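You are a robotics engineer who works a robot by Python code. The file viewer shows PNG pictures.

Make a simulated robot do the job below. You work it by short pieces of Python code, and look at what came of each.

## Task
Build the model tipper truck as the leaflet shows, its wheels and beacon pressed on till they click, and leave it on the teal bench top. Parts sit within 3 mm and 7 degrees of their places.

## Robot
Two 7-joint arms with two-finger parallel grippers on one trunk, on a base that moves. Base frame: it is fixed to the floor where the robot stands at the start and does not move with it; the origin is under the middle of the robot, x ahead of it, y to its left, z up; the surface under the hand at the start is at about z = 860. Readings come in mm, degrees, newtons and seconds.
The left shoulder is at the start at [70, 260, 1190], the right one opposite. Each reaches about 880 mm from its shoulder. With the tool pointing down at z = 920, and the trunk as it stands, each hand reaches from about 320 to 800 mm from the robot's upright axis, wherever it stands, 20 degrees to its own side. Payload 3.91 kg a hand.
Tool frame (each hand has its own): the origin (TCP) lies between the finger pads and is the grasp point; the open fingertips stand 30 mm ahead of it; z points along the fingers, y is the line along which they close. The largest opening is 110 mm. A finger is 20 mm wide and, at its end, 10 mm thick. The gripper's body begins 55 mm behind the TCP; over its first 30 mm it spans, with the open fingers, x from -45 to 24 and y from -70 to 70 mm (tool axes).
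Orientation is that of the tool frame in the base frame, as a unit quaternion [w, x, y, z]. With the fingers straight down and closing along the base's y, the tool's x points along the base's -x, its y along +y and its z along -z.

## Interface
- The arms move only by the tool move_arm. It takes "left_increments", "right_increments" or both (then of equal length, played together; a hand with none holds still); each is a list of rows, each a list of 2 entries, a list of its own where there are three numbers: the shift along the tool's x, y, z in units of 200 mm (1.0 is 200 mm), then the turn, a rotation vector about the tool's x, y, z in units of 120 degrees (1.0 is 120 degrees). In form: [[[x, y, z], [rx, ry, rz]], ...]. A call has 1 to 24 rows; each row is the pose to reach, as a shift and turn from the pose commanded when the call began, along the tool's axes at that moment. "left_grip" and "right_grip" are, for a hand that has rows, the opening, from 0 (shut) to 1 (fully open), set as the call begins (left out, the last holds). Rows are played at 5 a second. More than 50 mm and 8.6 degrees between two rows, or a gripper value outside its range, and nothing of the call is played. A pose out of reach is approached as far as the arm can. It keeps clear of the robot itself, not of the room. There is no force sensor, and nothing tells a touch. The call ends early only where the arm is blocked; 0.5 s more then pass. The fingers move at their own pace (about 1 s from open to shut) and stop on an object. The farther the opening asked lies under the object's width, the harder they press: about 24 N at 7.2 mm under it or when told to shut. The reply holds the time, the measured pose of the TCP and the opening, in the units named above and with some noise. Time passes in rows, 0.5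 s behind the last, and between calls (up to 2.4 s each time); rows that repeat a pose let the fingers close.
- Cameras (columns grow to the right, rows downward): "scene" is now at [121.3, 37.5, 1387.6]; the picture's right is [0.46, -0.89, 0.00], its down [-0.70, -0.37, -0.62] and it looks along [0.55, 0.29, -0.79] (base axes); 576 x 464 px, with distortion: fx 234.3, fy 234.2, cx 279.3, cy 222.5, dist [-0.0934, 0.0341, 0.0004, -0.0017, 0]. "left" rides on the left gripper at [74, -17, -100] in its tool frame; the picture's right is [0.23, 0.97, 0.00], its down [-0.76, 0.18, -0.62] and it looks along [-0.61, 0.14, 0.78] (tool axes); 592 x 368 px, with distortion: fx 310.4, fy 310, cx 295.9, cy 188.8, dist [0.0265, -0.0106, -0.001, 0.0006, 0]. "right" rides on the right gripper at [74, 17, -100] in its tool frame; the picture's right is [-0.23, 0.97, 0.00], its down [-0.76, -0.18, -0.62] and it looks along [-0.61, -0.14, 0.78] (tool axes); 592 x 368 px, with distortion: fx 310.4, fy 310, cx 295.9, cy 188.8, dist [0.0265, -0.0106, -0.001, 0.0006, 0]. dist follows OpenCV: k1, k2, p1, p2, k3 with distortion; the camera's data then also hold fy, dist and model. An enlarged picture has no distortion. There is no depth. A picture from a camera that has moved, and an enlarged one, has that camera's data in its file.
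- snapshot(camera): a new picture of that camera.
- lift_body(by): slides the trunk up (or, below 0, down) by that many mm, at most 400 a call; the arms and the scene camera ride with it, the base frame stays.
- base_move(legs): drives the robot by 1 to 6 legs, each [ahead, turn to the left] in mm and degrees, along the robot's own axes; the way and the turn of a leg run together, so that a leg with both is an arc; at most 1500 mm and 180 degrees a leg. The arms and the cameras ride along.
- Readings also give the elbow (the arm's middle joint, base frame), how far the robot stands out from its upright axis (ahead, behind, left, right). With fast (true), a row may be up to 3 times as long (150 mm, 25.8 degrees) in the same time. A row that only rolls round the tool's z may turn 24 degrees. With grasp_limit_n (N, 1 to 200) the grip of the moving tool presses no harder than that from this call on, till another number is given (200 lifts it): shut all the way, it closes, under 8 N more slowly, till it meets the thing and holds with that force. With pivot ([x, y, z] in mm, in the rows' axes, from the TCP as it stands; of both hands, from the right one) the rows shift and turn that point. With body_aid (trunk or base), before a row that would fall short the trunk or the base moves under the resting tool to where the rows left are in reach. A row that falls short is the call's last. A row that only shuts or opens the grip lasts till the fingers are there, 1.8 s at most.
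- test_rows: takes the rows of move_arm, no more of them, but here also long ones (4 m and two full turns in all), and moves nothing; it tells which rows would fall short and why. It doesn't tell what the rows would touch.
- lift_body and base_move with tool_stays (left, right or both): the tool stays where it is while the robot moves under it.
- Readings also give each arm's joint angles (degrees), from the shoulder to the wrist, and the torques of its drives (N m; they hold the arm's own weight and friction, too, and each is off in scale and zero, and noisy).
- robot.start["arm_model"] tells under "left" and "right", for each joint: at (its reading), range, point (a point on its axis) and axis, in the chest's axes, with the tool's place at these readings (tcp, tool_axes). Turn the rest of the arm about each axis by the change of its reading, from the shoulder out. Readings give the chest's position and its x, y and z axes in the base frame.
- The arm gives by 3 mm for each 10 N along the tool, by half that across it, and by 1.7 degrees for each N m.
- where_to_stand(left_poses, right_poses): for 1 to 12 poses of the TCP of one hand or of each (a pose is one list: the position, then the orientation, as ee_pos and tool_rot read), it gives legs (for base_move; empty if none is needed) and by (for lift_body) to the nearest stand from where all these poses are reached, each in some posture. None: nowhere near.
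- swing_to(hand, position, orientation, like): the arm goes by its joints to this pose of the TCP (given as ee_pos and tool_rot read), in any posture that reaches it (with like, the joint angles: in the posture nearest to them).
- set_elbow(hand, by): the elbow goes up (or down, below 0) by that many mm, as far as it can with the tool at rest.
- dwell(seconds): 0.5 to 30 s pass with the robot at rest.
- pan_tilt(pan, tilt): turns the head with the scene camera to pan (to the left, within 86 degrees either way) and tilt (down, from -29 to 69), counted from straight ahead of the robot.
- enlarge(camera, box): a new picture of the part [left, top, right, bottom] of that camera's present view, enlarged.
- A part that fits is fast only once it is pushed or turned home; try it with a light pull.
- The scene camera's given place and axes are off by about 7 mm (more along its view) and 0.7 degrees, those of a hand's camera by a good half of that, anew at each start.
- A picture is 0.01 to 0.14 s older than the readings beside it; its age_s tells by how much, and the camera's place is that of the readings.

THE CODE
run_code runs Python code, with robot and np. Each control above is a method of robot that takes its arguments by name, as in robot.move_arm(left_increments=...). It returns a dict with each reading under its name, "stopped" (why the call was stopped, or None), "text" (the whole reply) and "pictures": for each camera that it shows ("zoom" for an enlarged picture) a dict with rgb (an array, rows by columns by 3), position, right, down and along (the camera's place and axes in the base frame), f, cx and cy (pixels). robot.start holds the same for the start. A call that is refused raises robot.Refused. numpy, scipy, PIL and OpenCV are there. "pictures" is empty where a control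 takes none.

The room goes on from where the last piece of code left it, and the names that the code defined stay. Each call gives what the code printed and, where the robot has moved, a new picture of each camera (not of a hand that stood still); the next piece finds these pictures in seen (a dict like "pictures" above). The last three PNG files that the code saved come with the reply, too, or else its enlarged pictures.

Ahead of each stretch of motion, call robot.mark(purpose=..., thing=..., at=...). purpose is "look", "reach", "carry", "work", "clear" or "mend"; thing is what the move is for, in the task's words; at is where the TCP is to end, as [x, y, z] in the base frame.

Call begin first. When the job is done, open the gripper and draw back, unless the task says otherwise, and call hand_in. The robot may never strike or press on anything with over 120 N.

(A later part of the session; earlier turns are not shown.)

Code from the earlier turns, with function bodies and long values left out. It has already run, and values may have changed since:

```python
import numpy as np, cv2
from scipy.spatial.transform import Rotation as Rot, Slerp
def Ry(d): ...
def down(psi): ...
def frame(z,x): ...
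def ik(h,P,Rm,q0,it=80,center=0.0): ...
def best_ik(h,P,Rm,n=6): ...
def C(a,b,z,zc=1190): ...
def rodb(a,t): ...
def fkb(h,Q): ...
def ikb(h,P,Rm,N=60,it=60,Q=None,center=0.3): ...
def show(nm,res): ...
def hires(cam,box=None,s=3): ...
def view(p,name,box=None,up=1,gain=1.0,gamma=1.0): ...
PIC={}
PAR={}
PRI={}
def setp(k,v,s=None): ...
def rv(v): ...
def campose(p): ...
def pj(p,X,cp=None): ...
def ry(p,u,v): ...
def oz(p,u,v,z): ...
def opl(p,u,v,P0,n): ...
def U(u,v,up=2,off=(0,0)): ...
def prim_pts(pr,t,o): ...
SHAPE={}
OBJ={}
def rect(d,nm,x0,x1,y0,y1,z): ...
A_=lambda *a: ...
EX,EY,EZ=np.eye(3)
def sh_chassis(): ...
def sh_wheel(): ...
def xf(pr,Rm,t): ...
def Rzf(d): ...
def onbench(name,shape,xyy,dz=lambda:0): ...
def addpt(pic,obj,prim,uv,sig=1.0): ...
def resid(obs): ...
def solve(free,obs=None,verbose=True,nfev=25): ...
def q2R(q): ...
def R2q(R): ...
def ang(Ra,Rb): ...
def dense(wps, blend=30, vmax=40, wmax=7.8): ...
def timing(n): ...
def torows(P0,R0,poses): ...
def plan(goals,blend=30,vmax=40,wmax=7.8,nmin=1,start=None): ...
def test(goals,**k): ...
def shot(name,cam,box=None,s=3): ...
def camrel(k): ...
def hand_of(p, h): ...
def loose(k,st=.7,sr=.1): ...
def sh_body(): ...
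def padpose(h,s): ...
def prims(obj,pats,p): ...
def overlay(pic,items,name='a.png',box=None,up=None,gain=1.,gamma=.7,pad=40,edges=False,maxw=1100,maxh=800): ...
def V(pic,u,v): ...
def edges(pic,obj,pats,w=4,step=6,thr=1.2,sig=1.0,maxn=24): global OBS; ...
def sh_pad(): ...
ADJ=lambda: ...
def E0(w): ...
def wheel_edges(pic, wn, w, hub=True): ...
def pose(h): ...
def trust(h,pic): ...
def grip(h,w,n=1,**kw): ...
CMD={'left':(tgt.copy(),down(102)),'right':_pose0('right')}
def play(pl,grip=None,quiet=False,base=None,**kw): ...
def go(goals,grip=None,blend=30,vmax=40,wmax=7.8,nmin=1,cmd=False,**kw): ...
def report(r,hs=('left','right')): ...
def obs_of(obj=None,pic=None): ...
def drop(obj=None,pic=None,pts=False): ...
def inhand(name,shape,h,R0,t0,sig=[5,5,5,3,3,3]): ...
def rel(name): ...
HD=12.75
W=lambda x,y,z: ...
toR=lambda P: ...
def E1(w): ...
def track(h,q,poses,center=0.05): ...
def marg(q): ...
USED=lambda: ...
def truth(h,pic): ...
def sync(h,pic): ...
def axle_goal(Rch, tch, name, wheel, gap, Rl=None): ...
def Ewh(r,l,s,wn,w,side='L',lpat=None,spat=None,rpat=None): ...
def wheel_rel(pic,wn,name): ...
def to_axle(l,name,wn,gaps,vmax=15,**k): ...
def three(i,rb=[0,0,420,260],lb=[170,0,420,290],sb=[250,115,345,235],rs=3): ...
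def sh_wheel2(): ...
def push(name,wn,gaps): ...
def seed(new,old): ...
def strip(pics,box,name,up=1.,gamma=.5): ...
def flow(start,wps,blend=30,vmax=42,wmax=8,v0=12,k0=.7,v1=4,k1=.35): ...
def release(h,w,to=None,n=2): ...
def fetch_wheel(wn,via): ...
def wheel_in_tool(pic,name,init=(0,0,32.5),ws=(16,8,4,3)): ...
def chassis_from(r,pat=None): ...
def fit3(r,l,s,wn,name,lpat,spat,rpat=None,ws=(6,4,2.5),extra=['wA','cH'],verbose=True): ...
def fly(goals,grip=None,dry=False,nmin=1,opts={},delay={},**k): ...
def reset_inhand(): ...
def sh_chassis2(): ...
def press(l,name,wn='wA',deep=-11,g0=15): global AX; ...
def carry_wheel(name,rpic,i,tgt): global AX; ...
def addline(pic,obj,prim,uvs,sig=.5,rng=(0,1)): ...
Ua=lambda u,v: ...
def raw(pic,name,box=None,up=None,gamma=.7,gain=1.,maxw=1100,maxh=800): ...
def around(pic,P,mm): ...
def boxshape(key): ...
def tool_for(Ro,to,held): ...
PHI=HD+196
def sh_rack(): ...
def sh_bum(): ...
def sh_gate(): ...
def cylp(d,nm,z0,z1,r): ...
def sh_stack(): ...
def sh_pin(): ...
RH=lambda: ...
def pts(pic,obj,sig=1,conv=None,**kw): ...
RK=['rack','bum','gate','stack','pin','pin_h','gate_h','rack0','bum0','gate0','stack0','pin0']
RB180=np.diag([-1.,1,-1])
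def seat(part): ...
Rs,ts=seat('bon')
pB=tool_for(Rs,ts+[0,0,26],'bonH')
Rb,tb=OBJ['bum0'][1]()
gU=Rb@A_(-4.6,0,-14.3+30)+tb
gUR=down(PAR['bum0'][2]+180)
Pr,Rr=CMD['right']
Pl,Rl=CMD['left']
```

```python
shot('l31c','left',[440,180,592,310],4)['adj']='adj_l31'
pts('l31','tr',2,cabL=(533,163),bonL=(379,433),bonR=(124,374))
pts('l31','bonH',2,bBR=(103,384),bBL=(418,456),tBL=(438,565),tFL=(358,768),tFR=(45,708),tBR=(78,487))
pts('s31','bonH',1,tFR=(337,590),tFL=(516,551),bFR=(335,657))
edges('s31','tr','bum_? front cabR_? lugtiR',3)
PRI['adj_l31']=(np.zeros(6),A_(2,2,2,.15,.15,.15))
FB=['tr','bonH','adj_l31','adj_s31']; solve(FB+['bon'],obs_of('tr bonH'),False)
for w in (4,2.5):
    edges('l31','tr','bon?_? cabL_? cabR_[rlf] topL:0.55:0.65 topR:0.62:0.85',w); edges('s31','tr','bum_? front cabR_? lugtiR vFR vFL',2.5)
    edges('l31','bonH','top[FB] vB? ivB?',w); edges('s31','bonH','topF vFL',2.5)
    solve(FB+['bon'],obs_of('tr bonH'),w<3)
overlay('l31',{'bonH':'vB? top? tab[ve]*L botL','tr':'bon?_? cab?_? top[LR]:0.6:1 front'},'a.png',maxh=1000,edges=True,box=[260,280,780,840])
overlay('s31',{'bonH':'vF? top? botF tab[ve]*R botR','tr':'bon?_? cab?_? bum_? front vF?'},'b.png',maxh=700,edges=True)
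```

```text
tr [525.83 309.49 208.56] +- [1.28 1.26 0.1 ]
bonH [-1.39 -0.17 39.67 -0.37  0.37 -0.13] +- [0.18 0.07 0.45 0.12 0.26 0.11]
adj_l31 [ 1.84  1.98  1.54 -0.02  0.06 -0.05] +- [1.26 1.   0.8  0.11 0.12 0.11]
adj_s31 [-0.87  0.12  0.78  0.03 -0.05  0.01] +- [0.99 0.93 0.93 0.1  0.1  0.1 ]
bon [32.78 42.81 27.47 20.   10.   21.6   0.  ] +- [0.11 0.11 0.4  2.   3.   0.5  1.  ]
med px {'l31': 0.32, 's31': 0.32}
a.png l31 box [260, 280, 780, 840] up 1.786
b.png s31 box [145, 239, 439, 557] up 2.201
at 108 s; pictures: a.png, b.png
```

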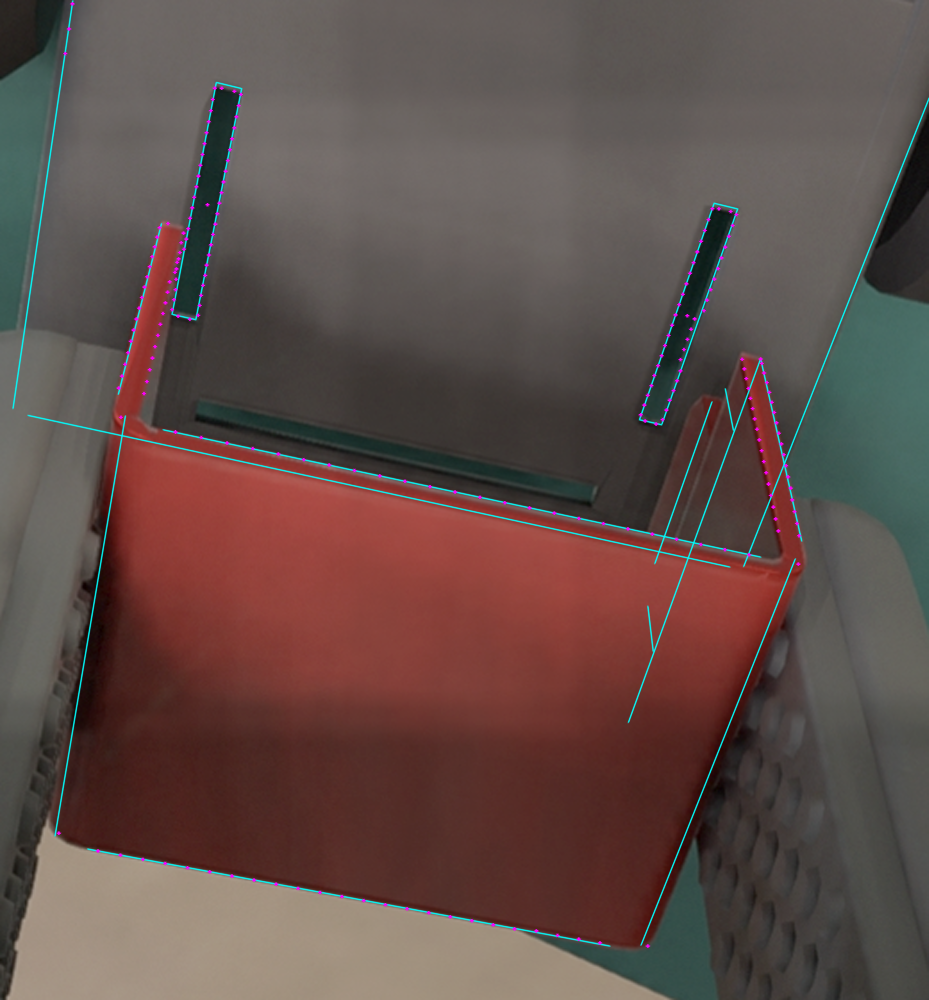

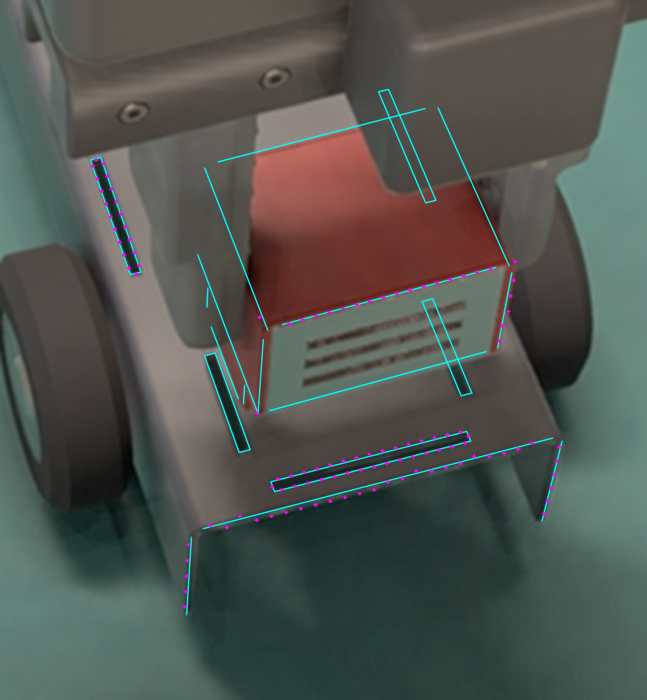

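```python
def boxshape2(key):
    g=boxshape(key)
    def f():
        d=g(); L,Wd,H,tl,th,ty,tx=PAR[key]
        for s,n in [(1,'L'),(-1,'R')]:
            y=s*(ty-1.4); yi=s*(Wd/2-1.4)
            d['itabe'+n]=('s',A_(tx-tl/2+2.5,y,-th),A_(tx+tl/2-2.5,y,-th)); d['ibot'+n]=('s',A_(-L/2,yi,0),A_(L/2,yi,0))
            for e,m in [(1,'F'),(-1,'B')]:
                d['itabv'+m+n]=('s',A_(tx+e*tl/2,y,0),A_(tx+e*tl/2,y,-th+2)); d['ib'+m+n]=('p',A_(e*L/2,yi,0))
        return d
    return f
SHAPE['bon']=boxshape2('bon'); SHAPE['cab']=boxshape2('cab')
PRI['bon']=(A_(32,43.2,30,20,8,21.6,0),A_(1,.4,1,.2,1,.2,1))
solve(FB+['bon','bon0','adj_l29'],obs_of('tr bonH bon0'))
shot('l31z','left',[290,95,388,156],6)['adj']='adj_l31'
raw('l31z','a.png',gamma=.6,gain=1.3)
overlay('l31z',{'bonH':'vBL ivBL ibotL itab*L topB'},'b.png',gamma=.6,gain=1.3,box=[0,0,590,365])
```

```text
tr [525.8  309.37 208.55] +- [1.28 1.26 0.1 ]
bonH [-1.93  0.07 41.51 -0.6  -0.91 -0.25] +- [0.13 0.06 0.15 0.13 0.13 0.11]
adj_l31 [1.52 2.49 1.9  0.13 0.15 0.03] +- [1.27 0.98 0.78 0.1  0.12 0.11]
adj_s31 [-0.87 -0.5   0.32 -0.03 -0.04  0.01] +- [0.99 0.92 0.92 0.1  0.1  0.1 ]
bon [32.22 43.1  29.38 20.05  8.61 22.1   0.98] +- [0.04 0.07 0.13 0.13 0.15 0.1  0.1 ]
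bon0 [370.12 703.22 -17.41] +- [0.04 0.09 0.09]
adj_l29 [ 0.16 -0.63  1.51  0.13  0.09  0.06] +- [0.35 0.34 0.28 0.11 0.11 0.09]
med px {'s4': 0.31, 'l0': 0.19, 'l19b': 2.07, 'l29': 0.24, 'l31': 0.35, 's31': 0.4}
a.png l31z box [0, 0, 585, 368] up 1.880
b.png l31z box [0, 0, 590, 365] up 1.864
at 108 s; pictures: a.png, b.png
```

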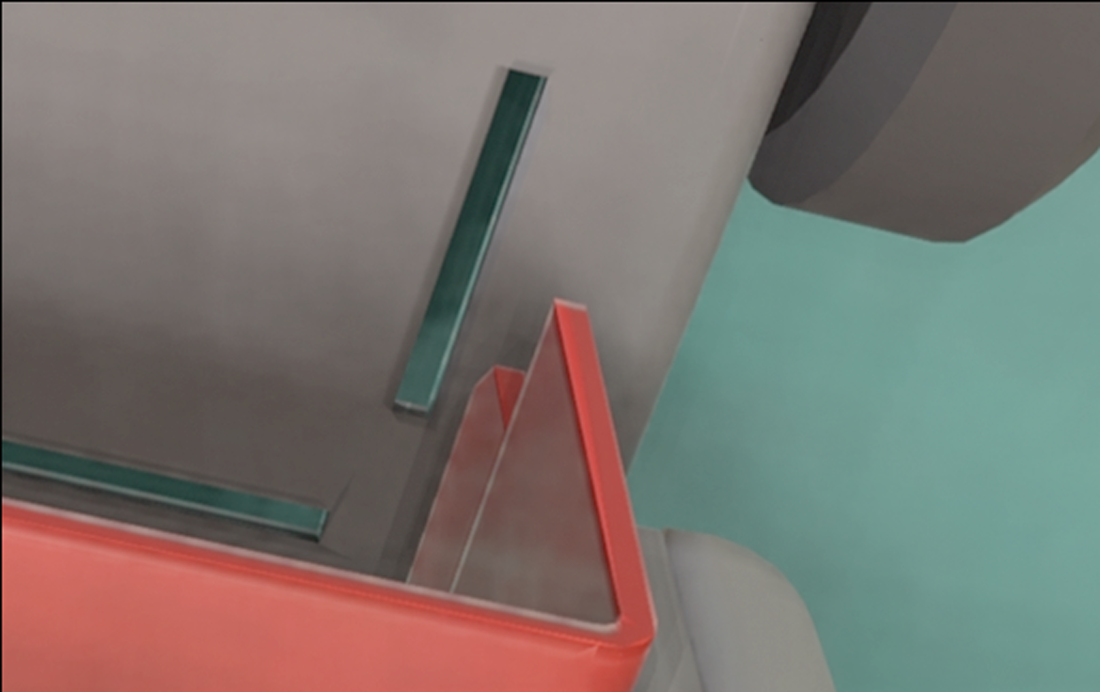

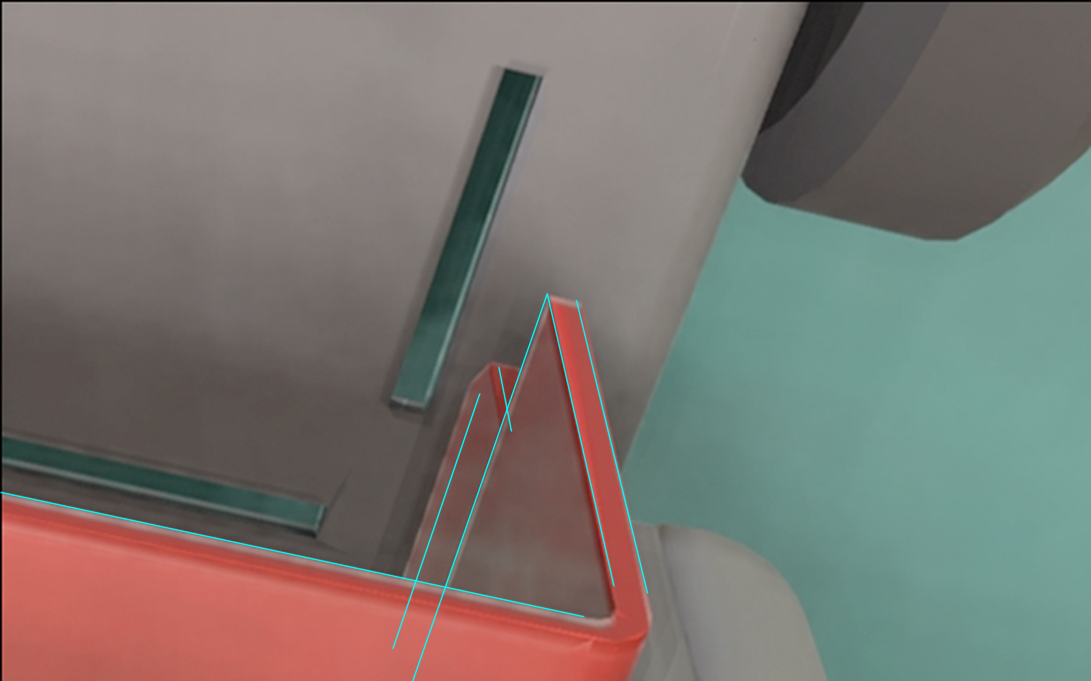

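```python
PRI['bon']=(A_(32,43.4,30,20,9,21.65,1),A_(.5,.1,.5,.2,1,.03,.5))
for w in (7,4):
    edges('l31z','bonH','vBL ivBL ibotL:0:0.4 itabeL:0:0.7 itabvBL topB:0.3:0.95',w); edges('l31z','tr','bonL_? bum_[bl]',4)
    solve(FB+['bon','bon0','adj_l29'],obs_of('tr bonH bon0'),w<5)
def off(pic,held,part):
    Rs,ts=seat(part); Ro,to=OBJ[held][1](PIC[pic]); d=Rs.T@(to-ts); e=np.degrees(Rot.from_matrix(Rs.T@Ro).as_rotvec())
    print('%s off seat: fwd %.2f left %.2f up %.2f | roll %.2f pitch %.2f yaw %.2f'%(part,*d,*e)); return d
off('l31','bonH','bon'); sync('left','l31')
def over(held,part,h,dx=0,dy=0):
    Rs,ts=seat(part); return tool_for(Rs,ts+Rs@A_(dx,dy,h),held)
fly({'left':[over('bonH','bon',20),over('bonH','bon',11.8)]},v0=5,k0=.3,v1=1.2,k1=.3,blend=4)
shot('l32','left',[215,0,400,215],5); loose('l32',2,.15); seed(('l32',),('l31',))
overlay('l32',{'bonH':'vB? top[FB] itab[ve]*L ibotL','tr':'bon?_? cab?_? bum_?'},'a.png',maxh=1000)
```

```text
tr [525.75 309.37 208.54] +- [1.28 1.26 0.1 ]
bonH [-1.95  0.02 41.43 -0.52 -0.75 -0.12] +- [0.08 0.03 0.14 0.06 0.09 0.08]
adj_l31 [ 1.65  2.48  1.81  0.19  0.13 -0.01] +- [1.26 0.97 0.77 0.09 0.12 0.11]
adj_s31 [-0.9  -0.45  0.34 -0.03 -0.04  0.02] +- [0.99 0.92 0.92 0.1  0.1  0.1 ]
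bon [32.27 43.21 29.14 20.05  9.34 21.63  1.  ] +- [0.04 0.04 0.09 0.13 0.11 0.02 0.08]
bon0 [369.99 702.82 -17.42] +- [0.04 0.07 0.09]
adj_l29 [-0.19 -0.33  0.75  0.13  0.07  0.05] +- [0.35 0.34 0.26 0.1  0.11 0.09]
med px {'s4': 0.43, 'l0': 0.33, 'l19b': 5.15, 'l29': 0.24, 'l31': 0.44, 's31': 0.41, 'l31z': 0.21}
bon off seat: fwd 5.50 left -1.95 up 30.38 | roll 1.00 pitch -0.51 yaw 0.72
l31 true-cmd [-3.98  1.28  4.81] [-0.3  -0.43  0.4 ] true-ee [-0.76  0.39 -0.83]
7 rows: every row is in reach
left [442.8 263.2 958.1] z [0.006, 0.018, -1.0] psi 27.9 w 42.6 q [114, -10, -112, 104, -60, 17, 38] el [390, 469, 1331]
  miss left [-0.23 -0.78 -0.2 ] [ 0.22  0.08 -0.54] tq [18.56, 4.61, 6.39, -1.97, 0.06, -0.07, -0.01]
a.png l32 box [121, 0, 896, 1052] up 0.951
at 110 s; pictures: scene, left, a.png
```

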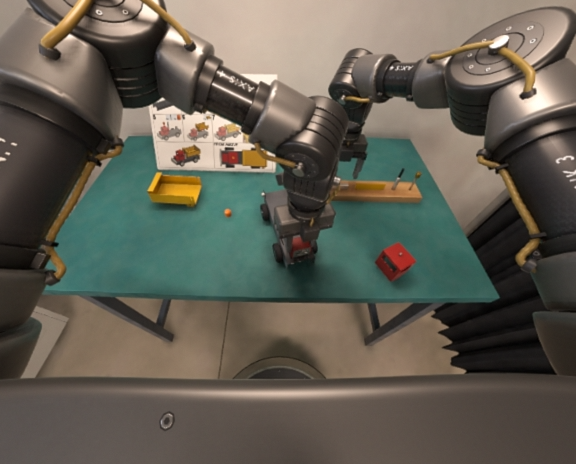

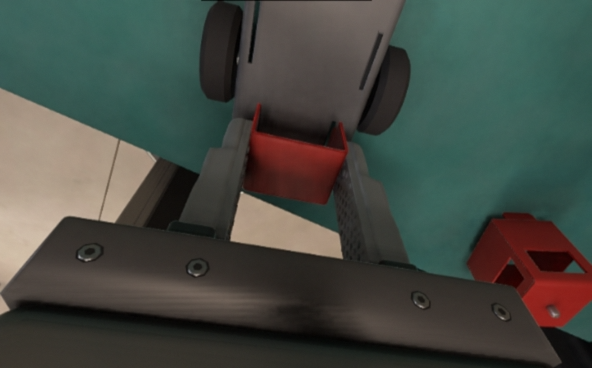

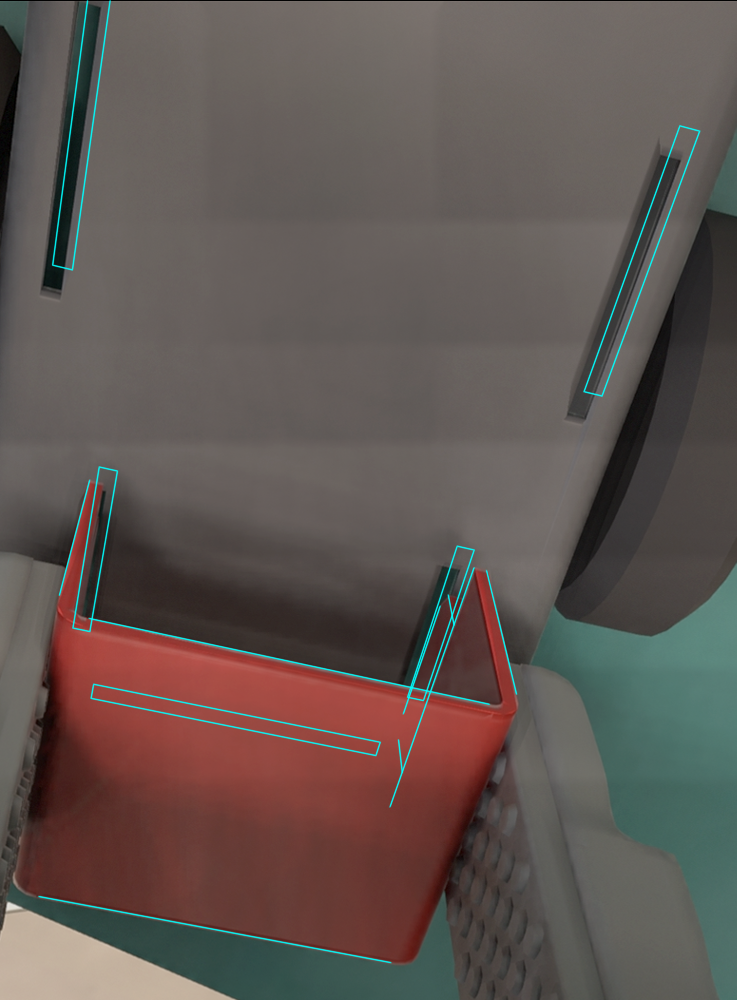

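```python
pts('l32','tr',2,cabL=(623,284))
addline('l32','tr','cabR_f',[V('l32',51,291)],1); addline('l32','tr','cabR_r',[V('l32',43,280),V('l32',75,30)],1); addline('l32','tr','bonL_b',[V('l32',449,567)],1)
solve(['adj_l32'],obs_of('tr','l32'),False); drop('tr','l32')
for w in (5,3):
    edges('l32','tr','cabL_? cabR_[rlf] bonL_b bonL_r:0:0.7 bonR_l:0:0.7 topL:0.65:0.85 topR:0.7:0.85',w); solve(['adj_l32'],obs_of('tr','l32'),w<4)
d=off('l32','bonH','bon')
overlay('l32',{'bonH':'vB? ivB? topB itab[ve]*L ibotL','tr':'bon?_? cab?_?'},'a.png',box=[130,470,720,800],maxw=1400,edges=True)
overlay('l32',{'tr':'bon?_? cab?_? top[LR]'},'b.png',box=[100,0,900,520],maxw=1200,edges=True)
```

```text
adj_l32 [ 2.66  0.74  0.49  0.11  0.31 -0.17] +- [0.38 0.34 0.14 0.12 0.11 0.08]
med px {'l32': 0.83}
bon off seat: fwd 1.01 left 0.19 up 12.76 | roll -0.14 pitch 0.19 yaw -0.28
a.png l32 box [130, 470, 720, 800] up 2.373
b.png l32 box [100, 0, 900, 520] up 1.500
at 110 s; pictures: a.png, b.png
```

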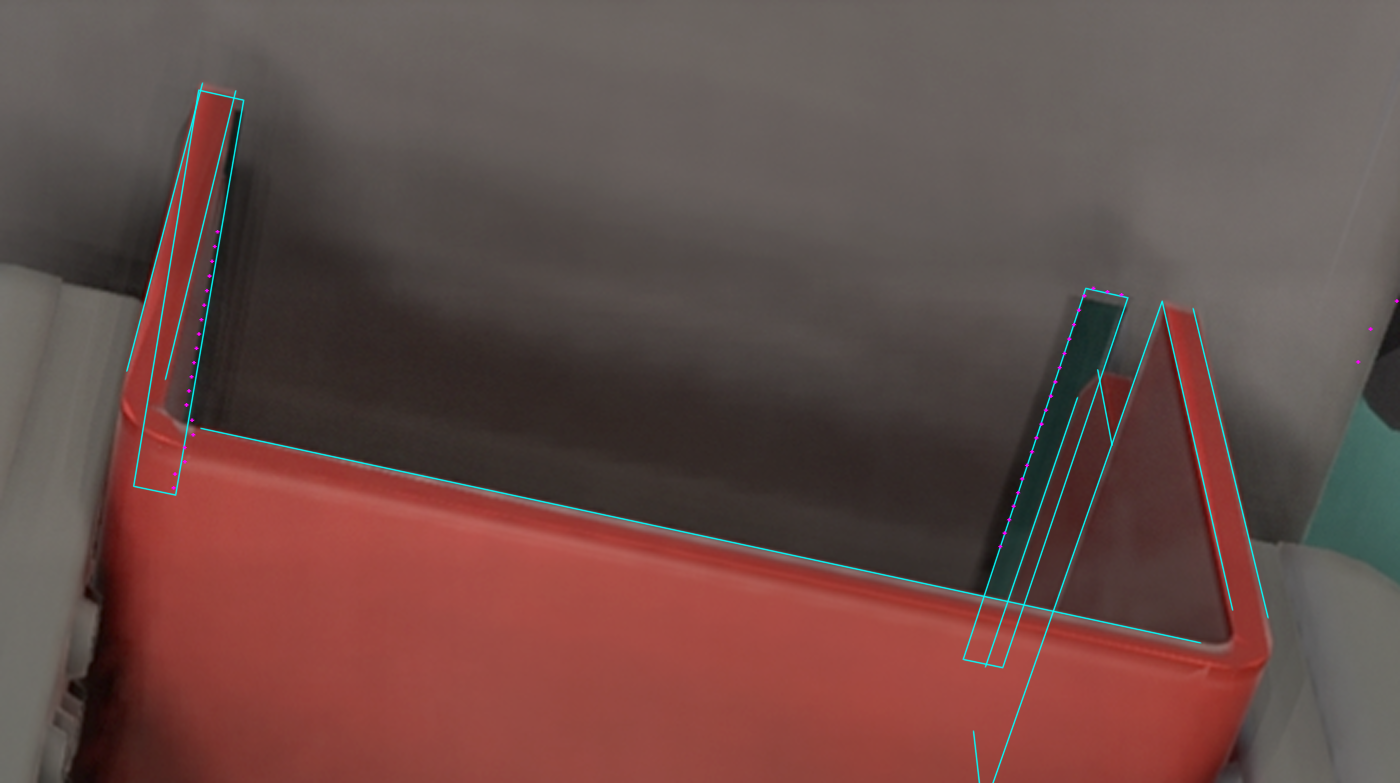

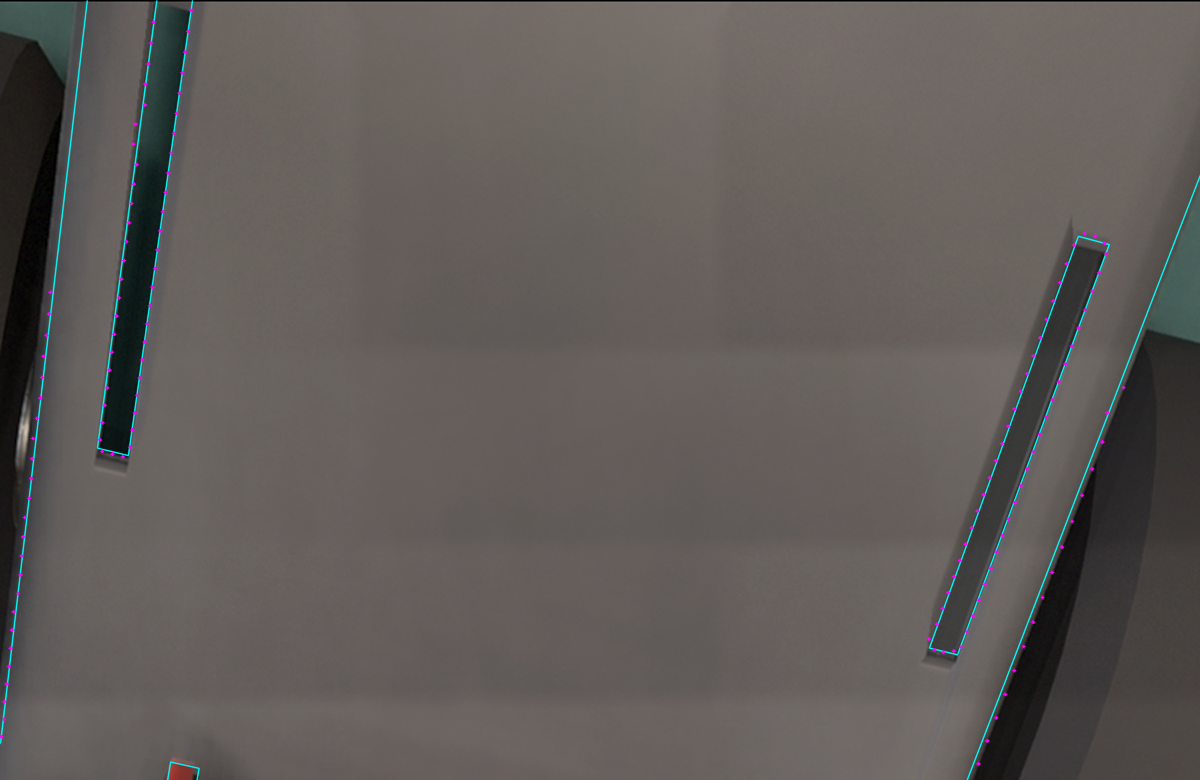

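```python
def lower(h,held,part,hs,dx=0,dy=0):
    return play({h:[over(held,part,z,dx,dy) for z in hs]},base={h:CMD[h]})
sync('left','l32'); robot.mark(purpose='work',thing='bonnet',at=over('bonH','bon',0)[0].tolist())
lower('left','bonH','bon',[12,11,10,9,8,7,5.5,3.5,1.5,0,-1],dx=.3)
shot('l33','left',[215,0,400,215],4); loose('l33',2,.15); seed(('l33',),('l32',))
shot('s33','scene',[250,205,345,282],6)
overlay('l33',{'bonH':'vB? top[FB]','tr':'bon?_? cab?_?'},'a.png',maxh=800); raw('s33','b.png',box=[130,110,450,400],maxh=600)
```

```text
l32 true-cmd [-0.87 -0.81  0.96] [ 0.21 -0.1  -0.28] true-ee [-0.63 -0.03  1.17]
left [441.9 263.8 948.7] z [0.008, 0.01, -1.0] psi 28.4 w 42.6 q [113, -10, -113, 104, -59, 15, 38] el [395, 468, 1320]
  miss left [-0.87 -0.04  3.2 ] [-0.23 -0.04 -0.04] tq [16.7, 2.78, 5.06, -1.99, 0.01, -0.13, -0.05]
a.png l33 box [76, 0, 736, 849] up 0.942
b.png s33 box [130, 110, 450, 400] up 2.069
at 113 s; pictures: scene, left, a.png, b.png
```

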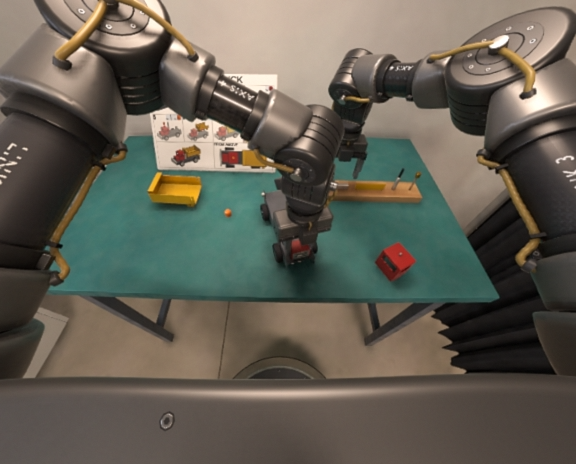

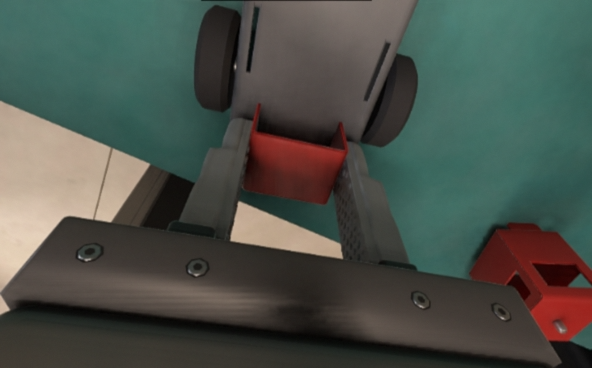

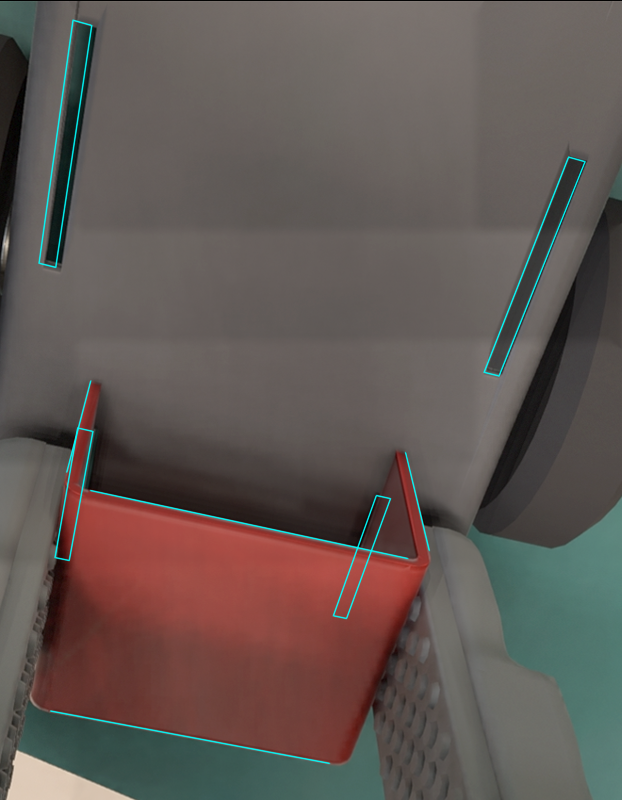

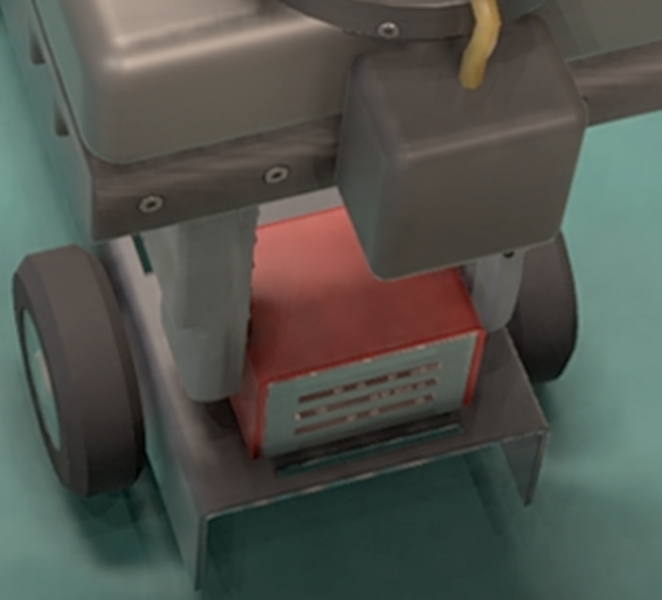

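```python
for w in (6,3):
    edges('l33','tr','cab?_? topL:0.65:0.8 topR:0.7:0.82',w); solve(['adj_l33'],obs_of('tr','l33'),False)
d=off('l33','bonH','bon')
overlay('l33',{'bonH':'vB? ivB? topB ibotL','tr':'bon?_? cab?_?'},'a.png',box=[60,130,700,680],maxw=1100,edges=True)
```

```text
bon off seat: fwd 0.12 left 0.12 up -0.69 | roll 0.21 pitch -0.01 yaw 0.34
a.png l33 box [60, 130, 700, 680] up 1.455
at 113 s; pictures: a.png
```

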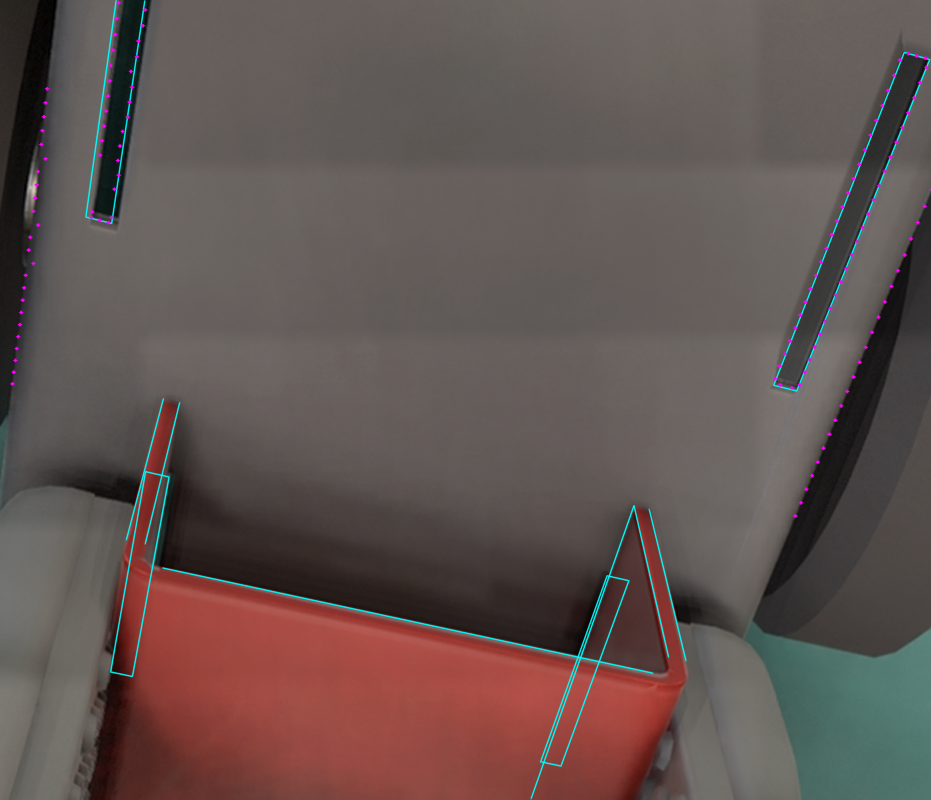

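```python
pts('r31','bum0',1.5,tBR=(158,197),tBL=(889,34),tFR=(180,250),tFL=(892,95),tabtR=(367,147),tabtL=(655,84),tabbR=(380,108),tabbL=(641,50))
pts('r31','rack0',1.5,tFR=(186,394))
PRI['adj_r31']=(np.zeros(6),A_(2,2,2,.15,.15,.15))
solve(RK+['adj_s30','adj_l6','adj_r31'],obs_of('rack0 bum0 gate0 stack0 pin0'),False)
for w in (3,2.5):
    edges('r31','bum0','end? rear? fold tabe tabv?',w); edges('r31','rack0','topR topF:0:0.4 topB:0:0.6',w)
    solve(['bum','bum0','rack','rack0','adj_s30','adj_l6','adj_r31'],obs_of('rack0 bum0 gate0 stack0 pin0'),w<3)
overlay('r31',{'bum0':'end? rear? fold tab[ve]*','gate0':'topB vBR'},'a.png',maxw=1300,edges=True,box=[220,130,1100,400])
truth('right','r31')
```

```text
bum [92.    9.73 26.   15.01 36.22 11.63  9.34] +- [0.27 0.06 5.   0.18 0.23 0.98 0.43]
bum0 [704.91 194.66 191.57] +- [0.24 0.18 0.09]
rack [ 70.68 341.24  23.12] +- [0.22 0.39 0.16]
rack0 [731.85  87.41 191.57] +- [0.24 0.18 0.07]
adj_s30 [-0.24  0.23 -1.77  0.02  0.12  0.01] +- [0.83 0.89 0.81 0.07 0.06 0.06]
adj_l6 [ 0.29  0.78  0.74 -0.06  0.04  0.  ] +- [0.62 0.58 0.67 0.1  0.1  0.1 ]
adj_r31 [ 2.45  1.71 -0.5   0.02  0.01  0.11] +- [0.48 0.52 0.57 0.13 0.13 0.08]
med px {'s30': 0.42, 'r4': 0.56, 'l6b': 0.96, 'r31': 0.07}
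a.png r31 box [220, 130, 1100, 400] up 1.477
r31 true-cmd [ 0.46 -2.03  0.12] [ 0.06 -0.26 -0.34] true-ee [ 0.6  -0.82 -0.84]
at 113 s; pictures: a.png
```

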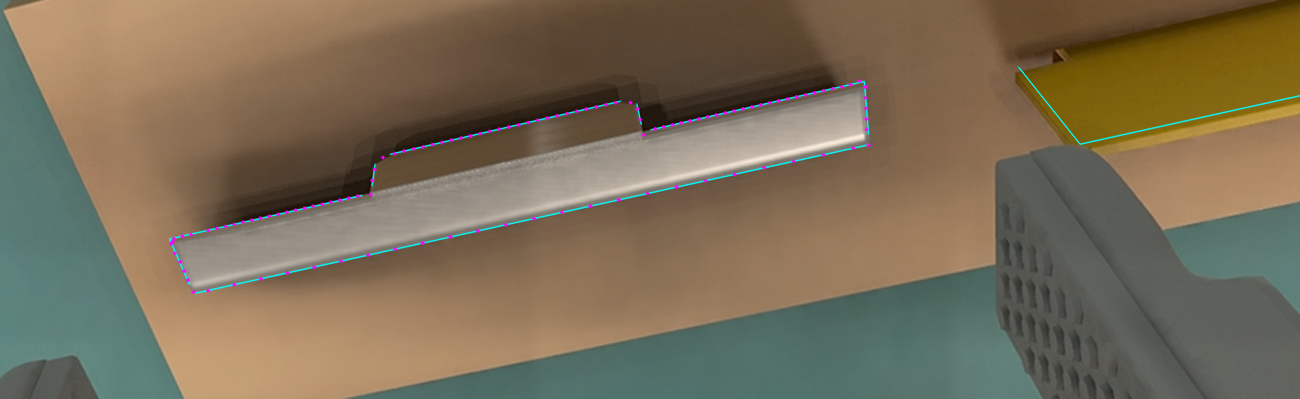

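```python
def sh_bea():
    r,h,hd=PAR['bea']; d={'top':('p',A_(0,0,h)),'o':('p',A_(0,0,0))}; cylp(d,'side',0.3,hd,r); return d
SHAPE['bea']=sh_bea; setp('bea',[8,22,14],[2,4,.01]); onbench('bea0','bea',[541,489])
for pic,nm in [('s4','a.png'),('l1','b.png'),('l0','c.png')]: overlay(pic,{'bea0':'side* top'},nm,up=5,pad=25)
```

```text
a.png s4 box [731, 308, 820, 402] up 5.000
b.png l1 box [1340, 72, 1463, 188] up 5.000
c.png l0 box [950, 588, 1052, 700] up 5.000
at 113 s; pictures: a.png, b.png, c.png
```

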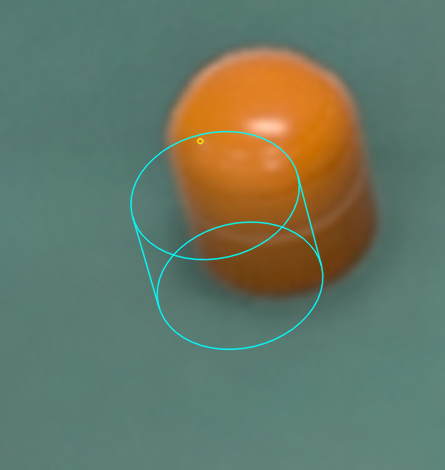

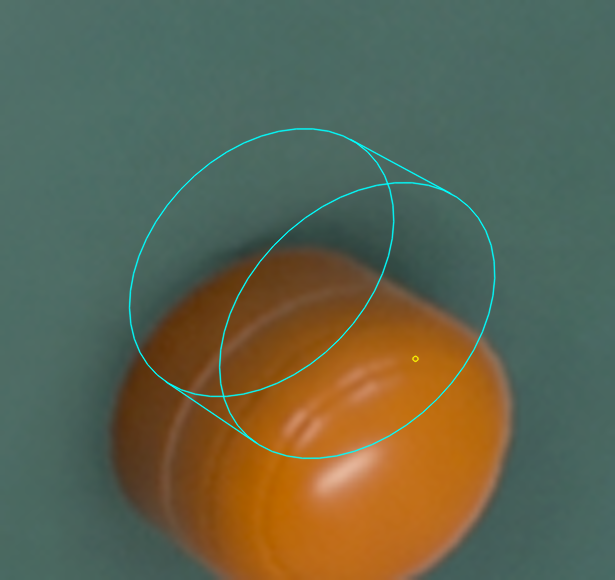

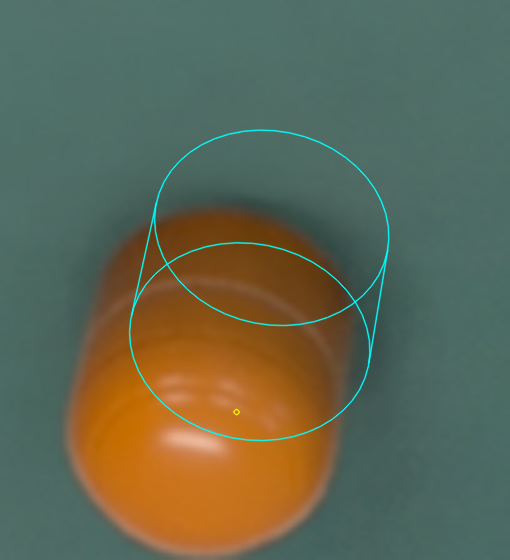

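```python
setp('bea',[9,24,16],[2,4,.01])
pts('s4','bea0',1,o=(286,226)); pts('l1','bea0',1.5,o=(262,398)); pts('l0','bea0',1.5,o=(227,318)); solve(['bea0'],obs_of('bea0'),False); drop('bea0')
def cyl_edges(pic,obj,nm,w,rim0=True,rim1=False,limb='0:1',**k):
    p=PIC[pic]; Rt,t=OBJ[obj][1](p); v=Rt.T@(campose(p)[0]-t); a=np.arctan2(v[1],v[0])/2/np.pi
    return edges(pic,obj,f'{nm}[+-]:{limb}'+(f' {nm}0:{a-.22}:{a+.22}' if rim0 else '')+(f' {nm}1:{a+.28}:{a+.72}' if rim1 else ''),w,**k)
for w in (4,2.5):
    for pic in ['s4','l1','l0']: cyl_edges(pic,'bea0','side',w,step=3)
    solve(['bea0','bea'],obs_of('bea0'),w<3)
robot.mark(purpose='clear',thing='bonnet',at=(CMD['left'][0]+[0,0,70]).tolist())
release('left',64,over('bonH','bon',-.3,.3),3)
sync('right','r31'); Rb,tb=OBJ['bum0'][1](); gU=Rb@A_(-4.4,0,-PAR['bum'][3]+2+30)+tb; gUR=down(PAR['bum0'][2]+180)
gE=A_(*PAR['bea0'],PAR['zb'][0]+7+30); gER=down(HD+100); Pl,Rl=CMD['left']
robot.mark(purpose='reach',thing='bumper',at=gU.tolist())
fly({'left':[(Pl+[0,0,70],Rl),(gE+[0,0,90],gER),(gE+[0,0,48],gER)],'right':[(gU+[0,0,30],gUR),(gU,gUR)]},opts={'right':dict(v0=5,k0=.1,v1=2,k1=.12,blend=8),'left':dict(v1=10,k1=.5)})
shot('r34','right',[130,80,470,230],3); loose('r34',2,.15); seed(('r34',),('r31',))
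overlay('r34',{'bum0':'end? rear? fold tab[ve]*','right+':'tip','right-':'tip'},'a.png',maxw=1200)
```

```text
bea0 [548.96 487.16] +- [0.08 0.06]
bea [ 8.77 24.   16.  ] +- [0.05 4.   0.01]
med px {'s4': 0.11, 'l1': 0.93, 'l0': 0.37}
left [442.9 263.3 944.9] z [0.006, 0.008, -1.0] psi 28.4 w 64.4 q [112, -10, -113, 104, -59, 15, 38] el [397, 471, 1322]
  miss left [ 0.13 -0.54 -1.3 ] [-0.37  0.05 -0.04] tq [19.01, 3.82, 6.43, -1.86, -0.01, -0.01, -0.04]
r31 true-cmd [ 0.46 -2.03  0.12] [ 0.06 -0.26 -0.34] true-ee [ 0.6  -0.82 -0.84]
15 rows: every row is in reach
left [550.7 486.8 942.4] z [-0.002, -0.003, -1.0] psi 112.4 w 64.4 q [107, 15, -118, 88, -67, 17, 82] el [375, 632, 1285]
right [708.9 197.9 915.3] z [-0.004, -0.0, -1.0] psi 11.7 w 100.7 q [101, 5, -128, 56, -64, 30, -34] el [523, 51, 1248]
  miss left [ 1.74 -0.36 -1.65] [-0.19  0.13 -0.32] tq [24.07, 0.16, 6.95, -1.75, 0.07, -0.09, 0.01]
  miss right [-0.32  2.36  1.12] [-0.02  0.23  0.14] tq [26.06, 1.0, 9.23, -5.0, -0.13, -0.03, 0.3]
a.png r34 box [176, 92, 875, 385] up 1.717
at 117 s; pictures: scene, right, left, a.png
```

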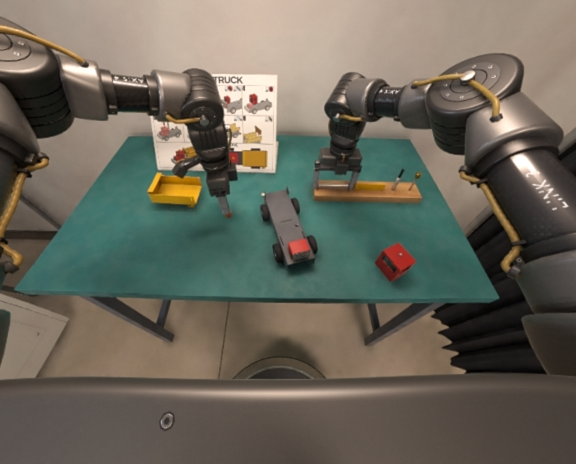

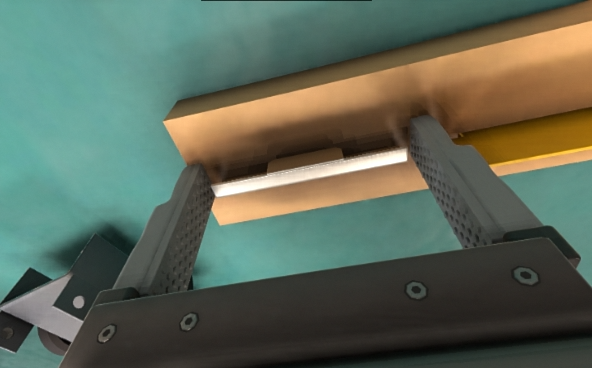

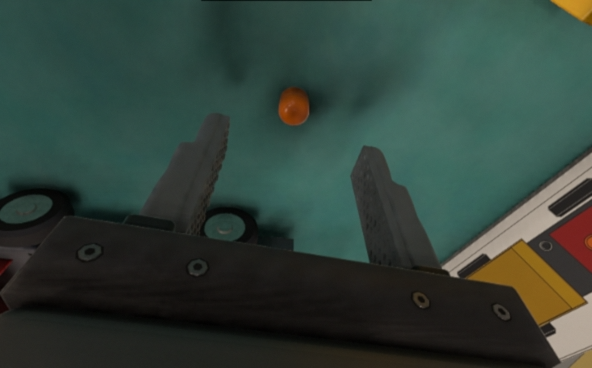

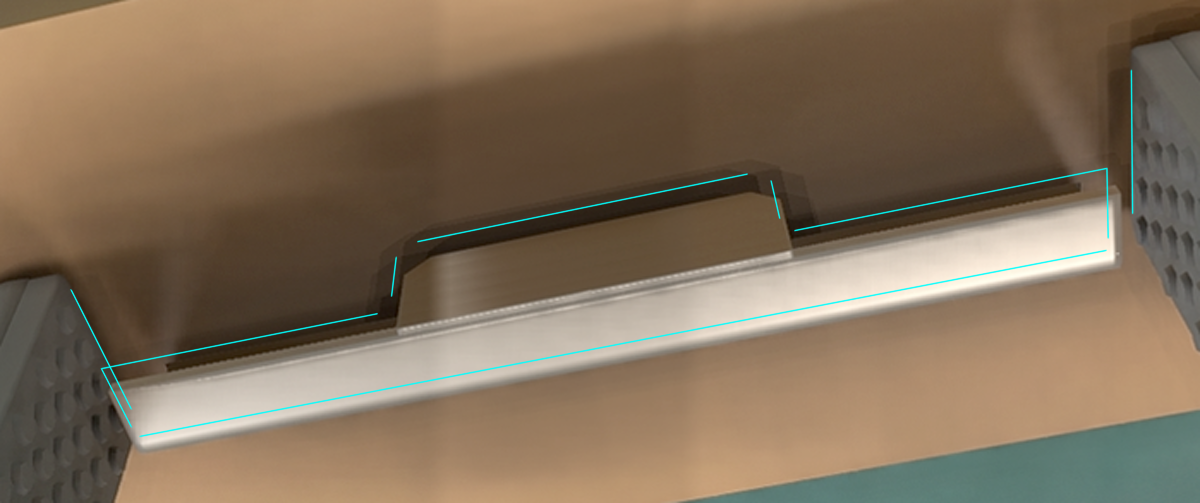

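```python
pts('r34','bum0',1.5,tBR=(116,381),tBL=(1117,186),tFR=(143,450),tFL=(1119,266),tabbR=(410,262),tabbL=(766,194))
solve(['adj_r34'],obs_of(pic='r34'),False); drop(pic='r34')
edges('r34','bum0','end? rear? fold tabe tabv?',2.5); solve(['adj_r34'],obs_of(pic='r34'),False)
Pt,Rt=truth('right','r34'); print('goal in tool',Rt.T@(gU-Pt))
shot('s34','scene',[255,185,345,280],6); loose('s34',1.1,.12)
edges('s34','tr','cab?_? xs_? hole_? front rear vF? lug[t]i? bum_[fl]',3); solve(['tr'],obs_of(pic='s34'))
overlay('s34',{'tr':'cab?_? xs_? hole_? bum_? front rear vF? lugti?'},'b.png',maxh=700)
```

```text
r34 true-cmd [1.75 0.59 1.68] [-0.04  0.18  0.03] true-ee [ 2.07 -1.77  0.55]
goal in tool [-1.83  0.23  1.68]
tr [525.47 308.22 208.51] +- [0.07 0.09 0.07]
med px {'s34': 0.52}
b.png s34 box [16, 0, 408, 560] up 1.250
at 117 s; pictures: b.png
```

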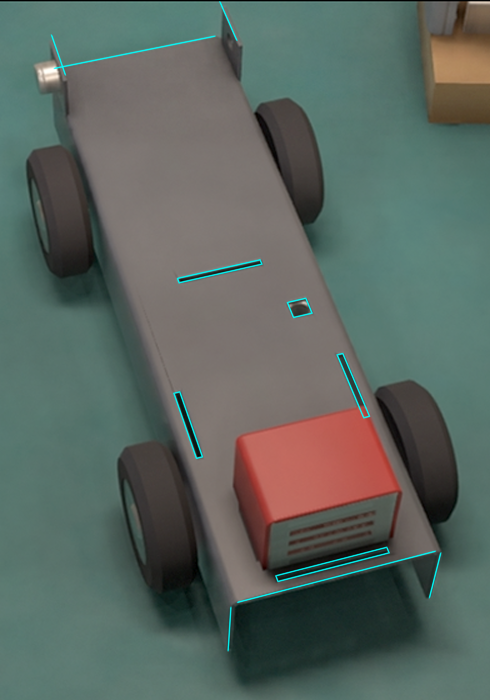

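```python
CMD['right']=(Pt,Rt)
Rb,tb=OBJ['bum0'][1](); grip('right',0)
inhand('bumH','bum','right',RB180,Rt.T@(tb-Pt),[1.5,.3,1.5,.4,1.5,.6]); print(PAR['bumH'])
_seat=seat
def seat(part):
    R_,t_=OBJ['tr'][1]()
    if part=='bum': return R_,R_@A_(PAR['ch_bum'][0]+PAR['bum'][6]-.75,0,1.5)+t_
    return _seat(part)
pU=over('bumH','bum',46)
robot.mark(purpose='carry',thing='bumper',at=over('bumH','bum',0)[0].tolist())
fly({'right':[(Pt+[0,0,75],Rt),(pU[0]+[10,-10,35],pU[1]),pU]},v0=4,k0=.4,v1=6,k1=.4,blend=35)
shot('r35','right',[150,0,470,230],4); loose('r35',2,.15); seed(('r35',),('r34',)); shot('s35','scene',[255,205,350,282],6); loose('s35',1.1,.12); PIC['s35']['with_right']='r35'
overlay('r35',{'bumH':'end? rear? fold tab[ve]* bot v?','tr':'cab?_? front top[LR]:0.7:1'},'a.png',maxw=1200)
overlay('s35',{'bumH':'end? rear? fold bot v?','tr':'cab?_? front bum_? vF?'},'b.png',maxh=700)
```

```text
right [708.5 198.  915. ] z [-0.004, -0.0, -1.0] psi 11.7 w 91.4 q [101, 5, -128, 56, -64, 30, -34] el [523, 51, 1248]
[-6.17  0.22 18.69  0.    0.    0.  ]
16 rows: every row is in reach
right [419.5 252.4 970. ] z [0.002, -0.001, -1.0] psi 28.7 w 91.4 q [111, 6, -105, 122, -68, 11, 10] el [504, 48, 1316]
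  miss right [-2.51  0.13 -1.24] [-0.08 -0.14  0.2 ] tq [18.06, 1.5, 10.59, -3.64, -0.09, -0.19, 0.16]
a.png r35 box [140, 0, 1060, 820] up 0.976
b.png s35 box [111, 115, 461, 434] up 2.194
at 122 s; pictures: scene, right, a.png, b.png
```

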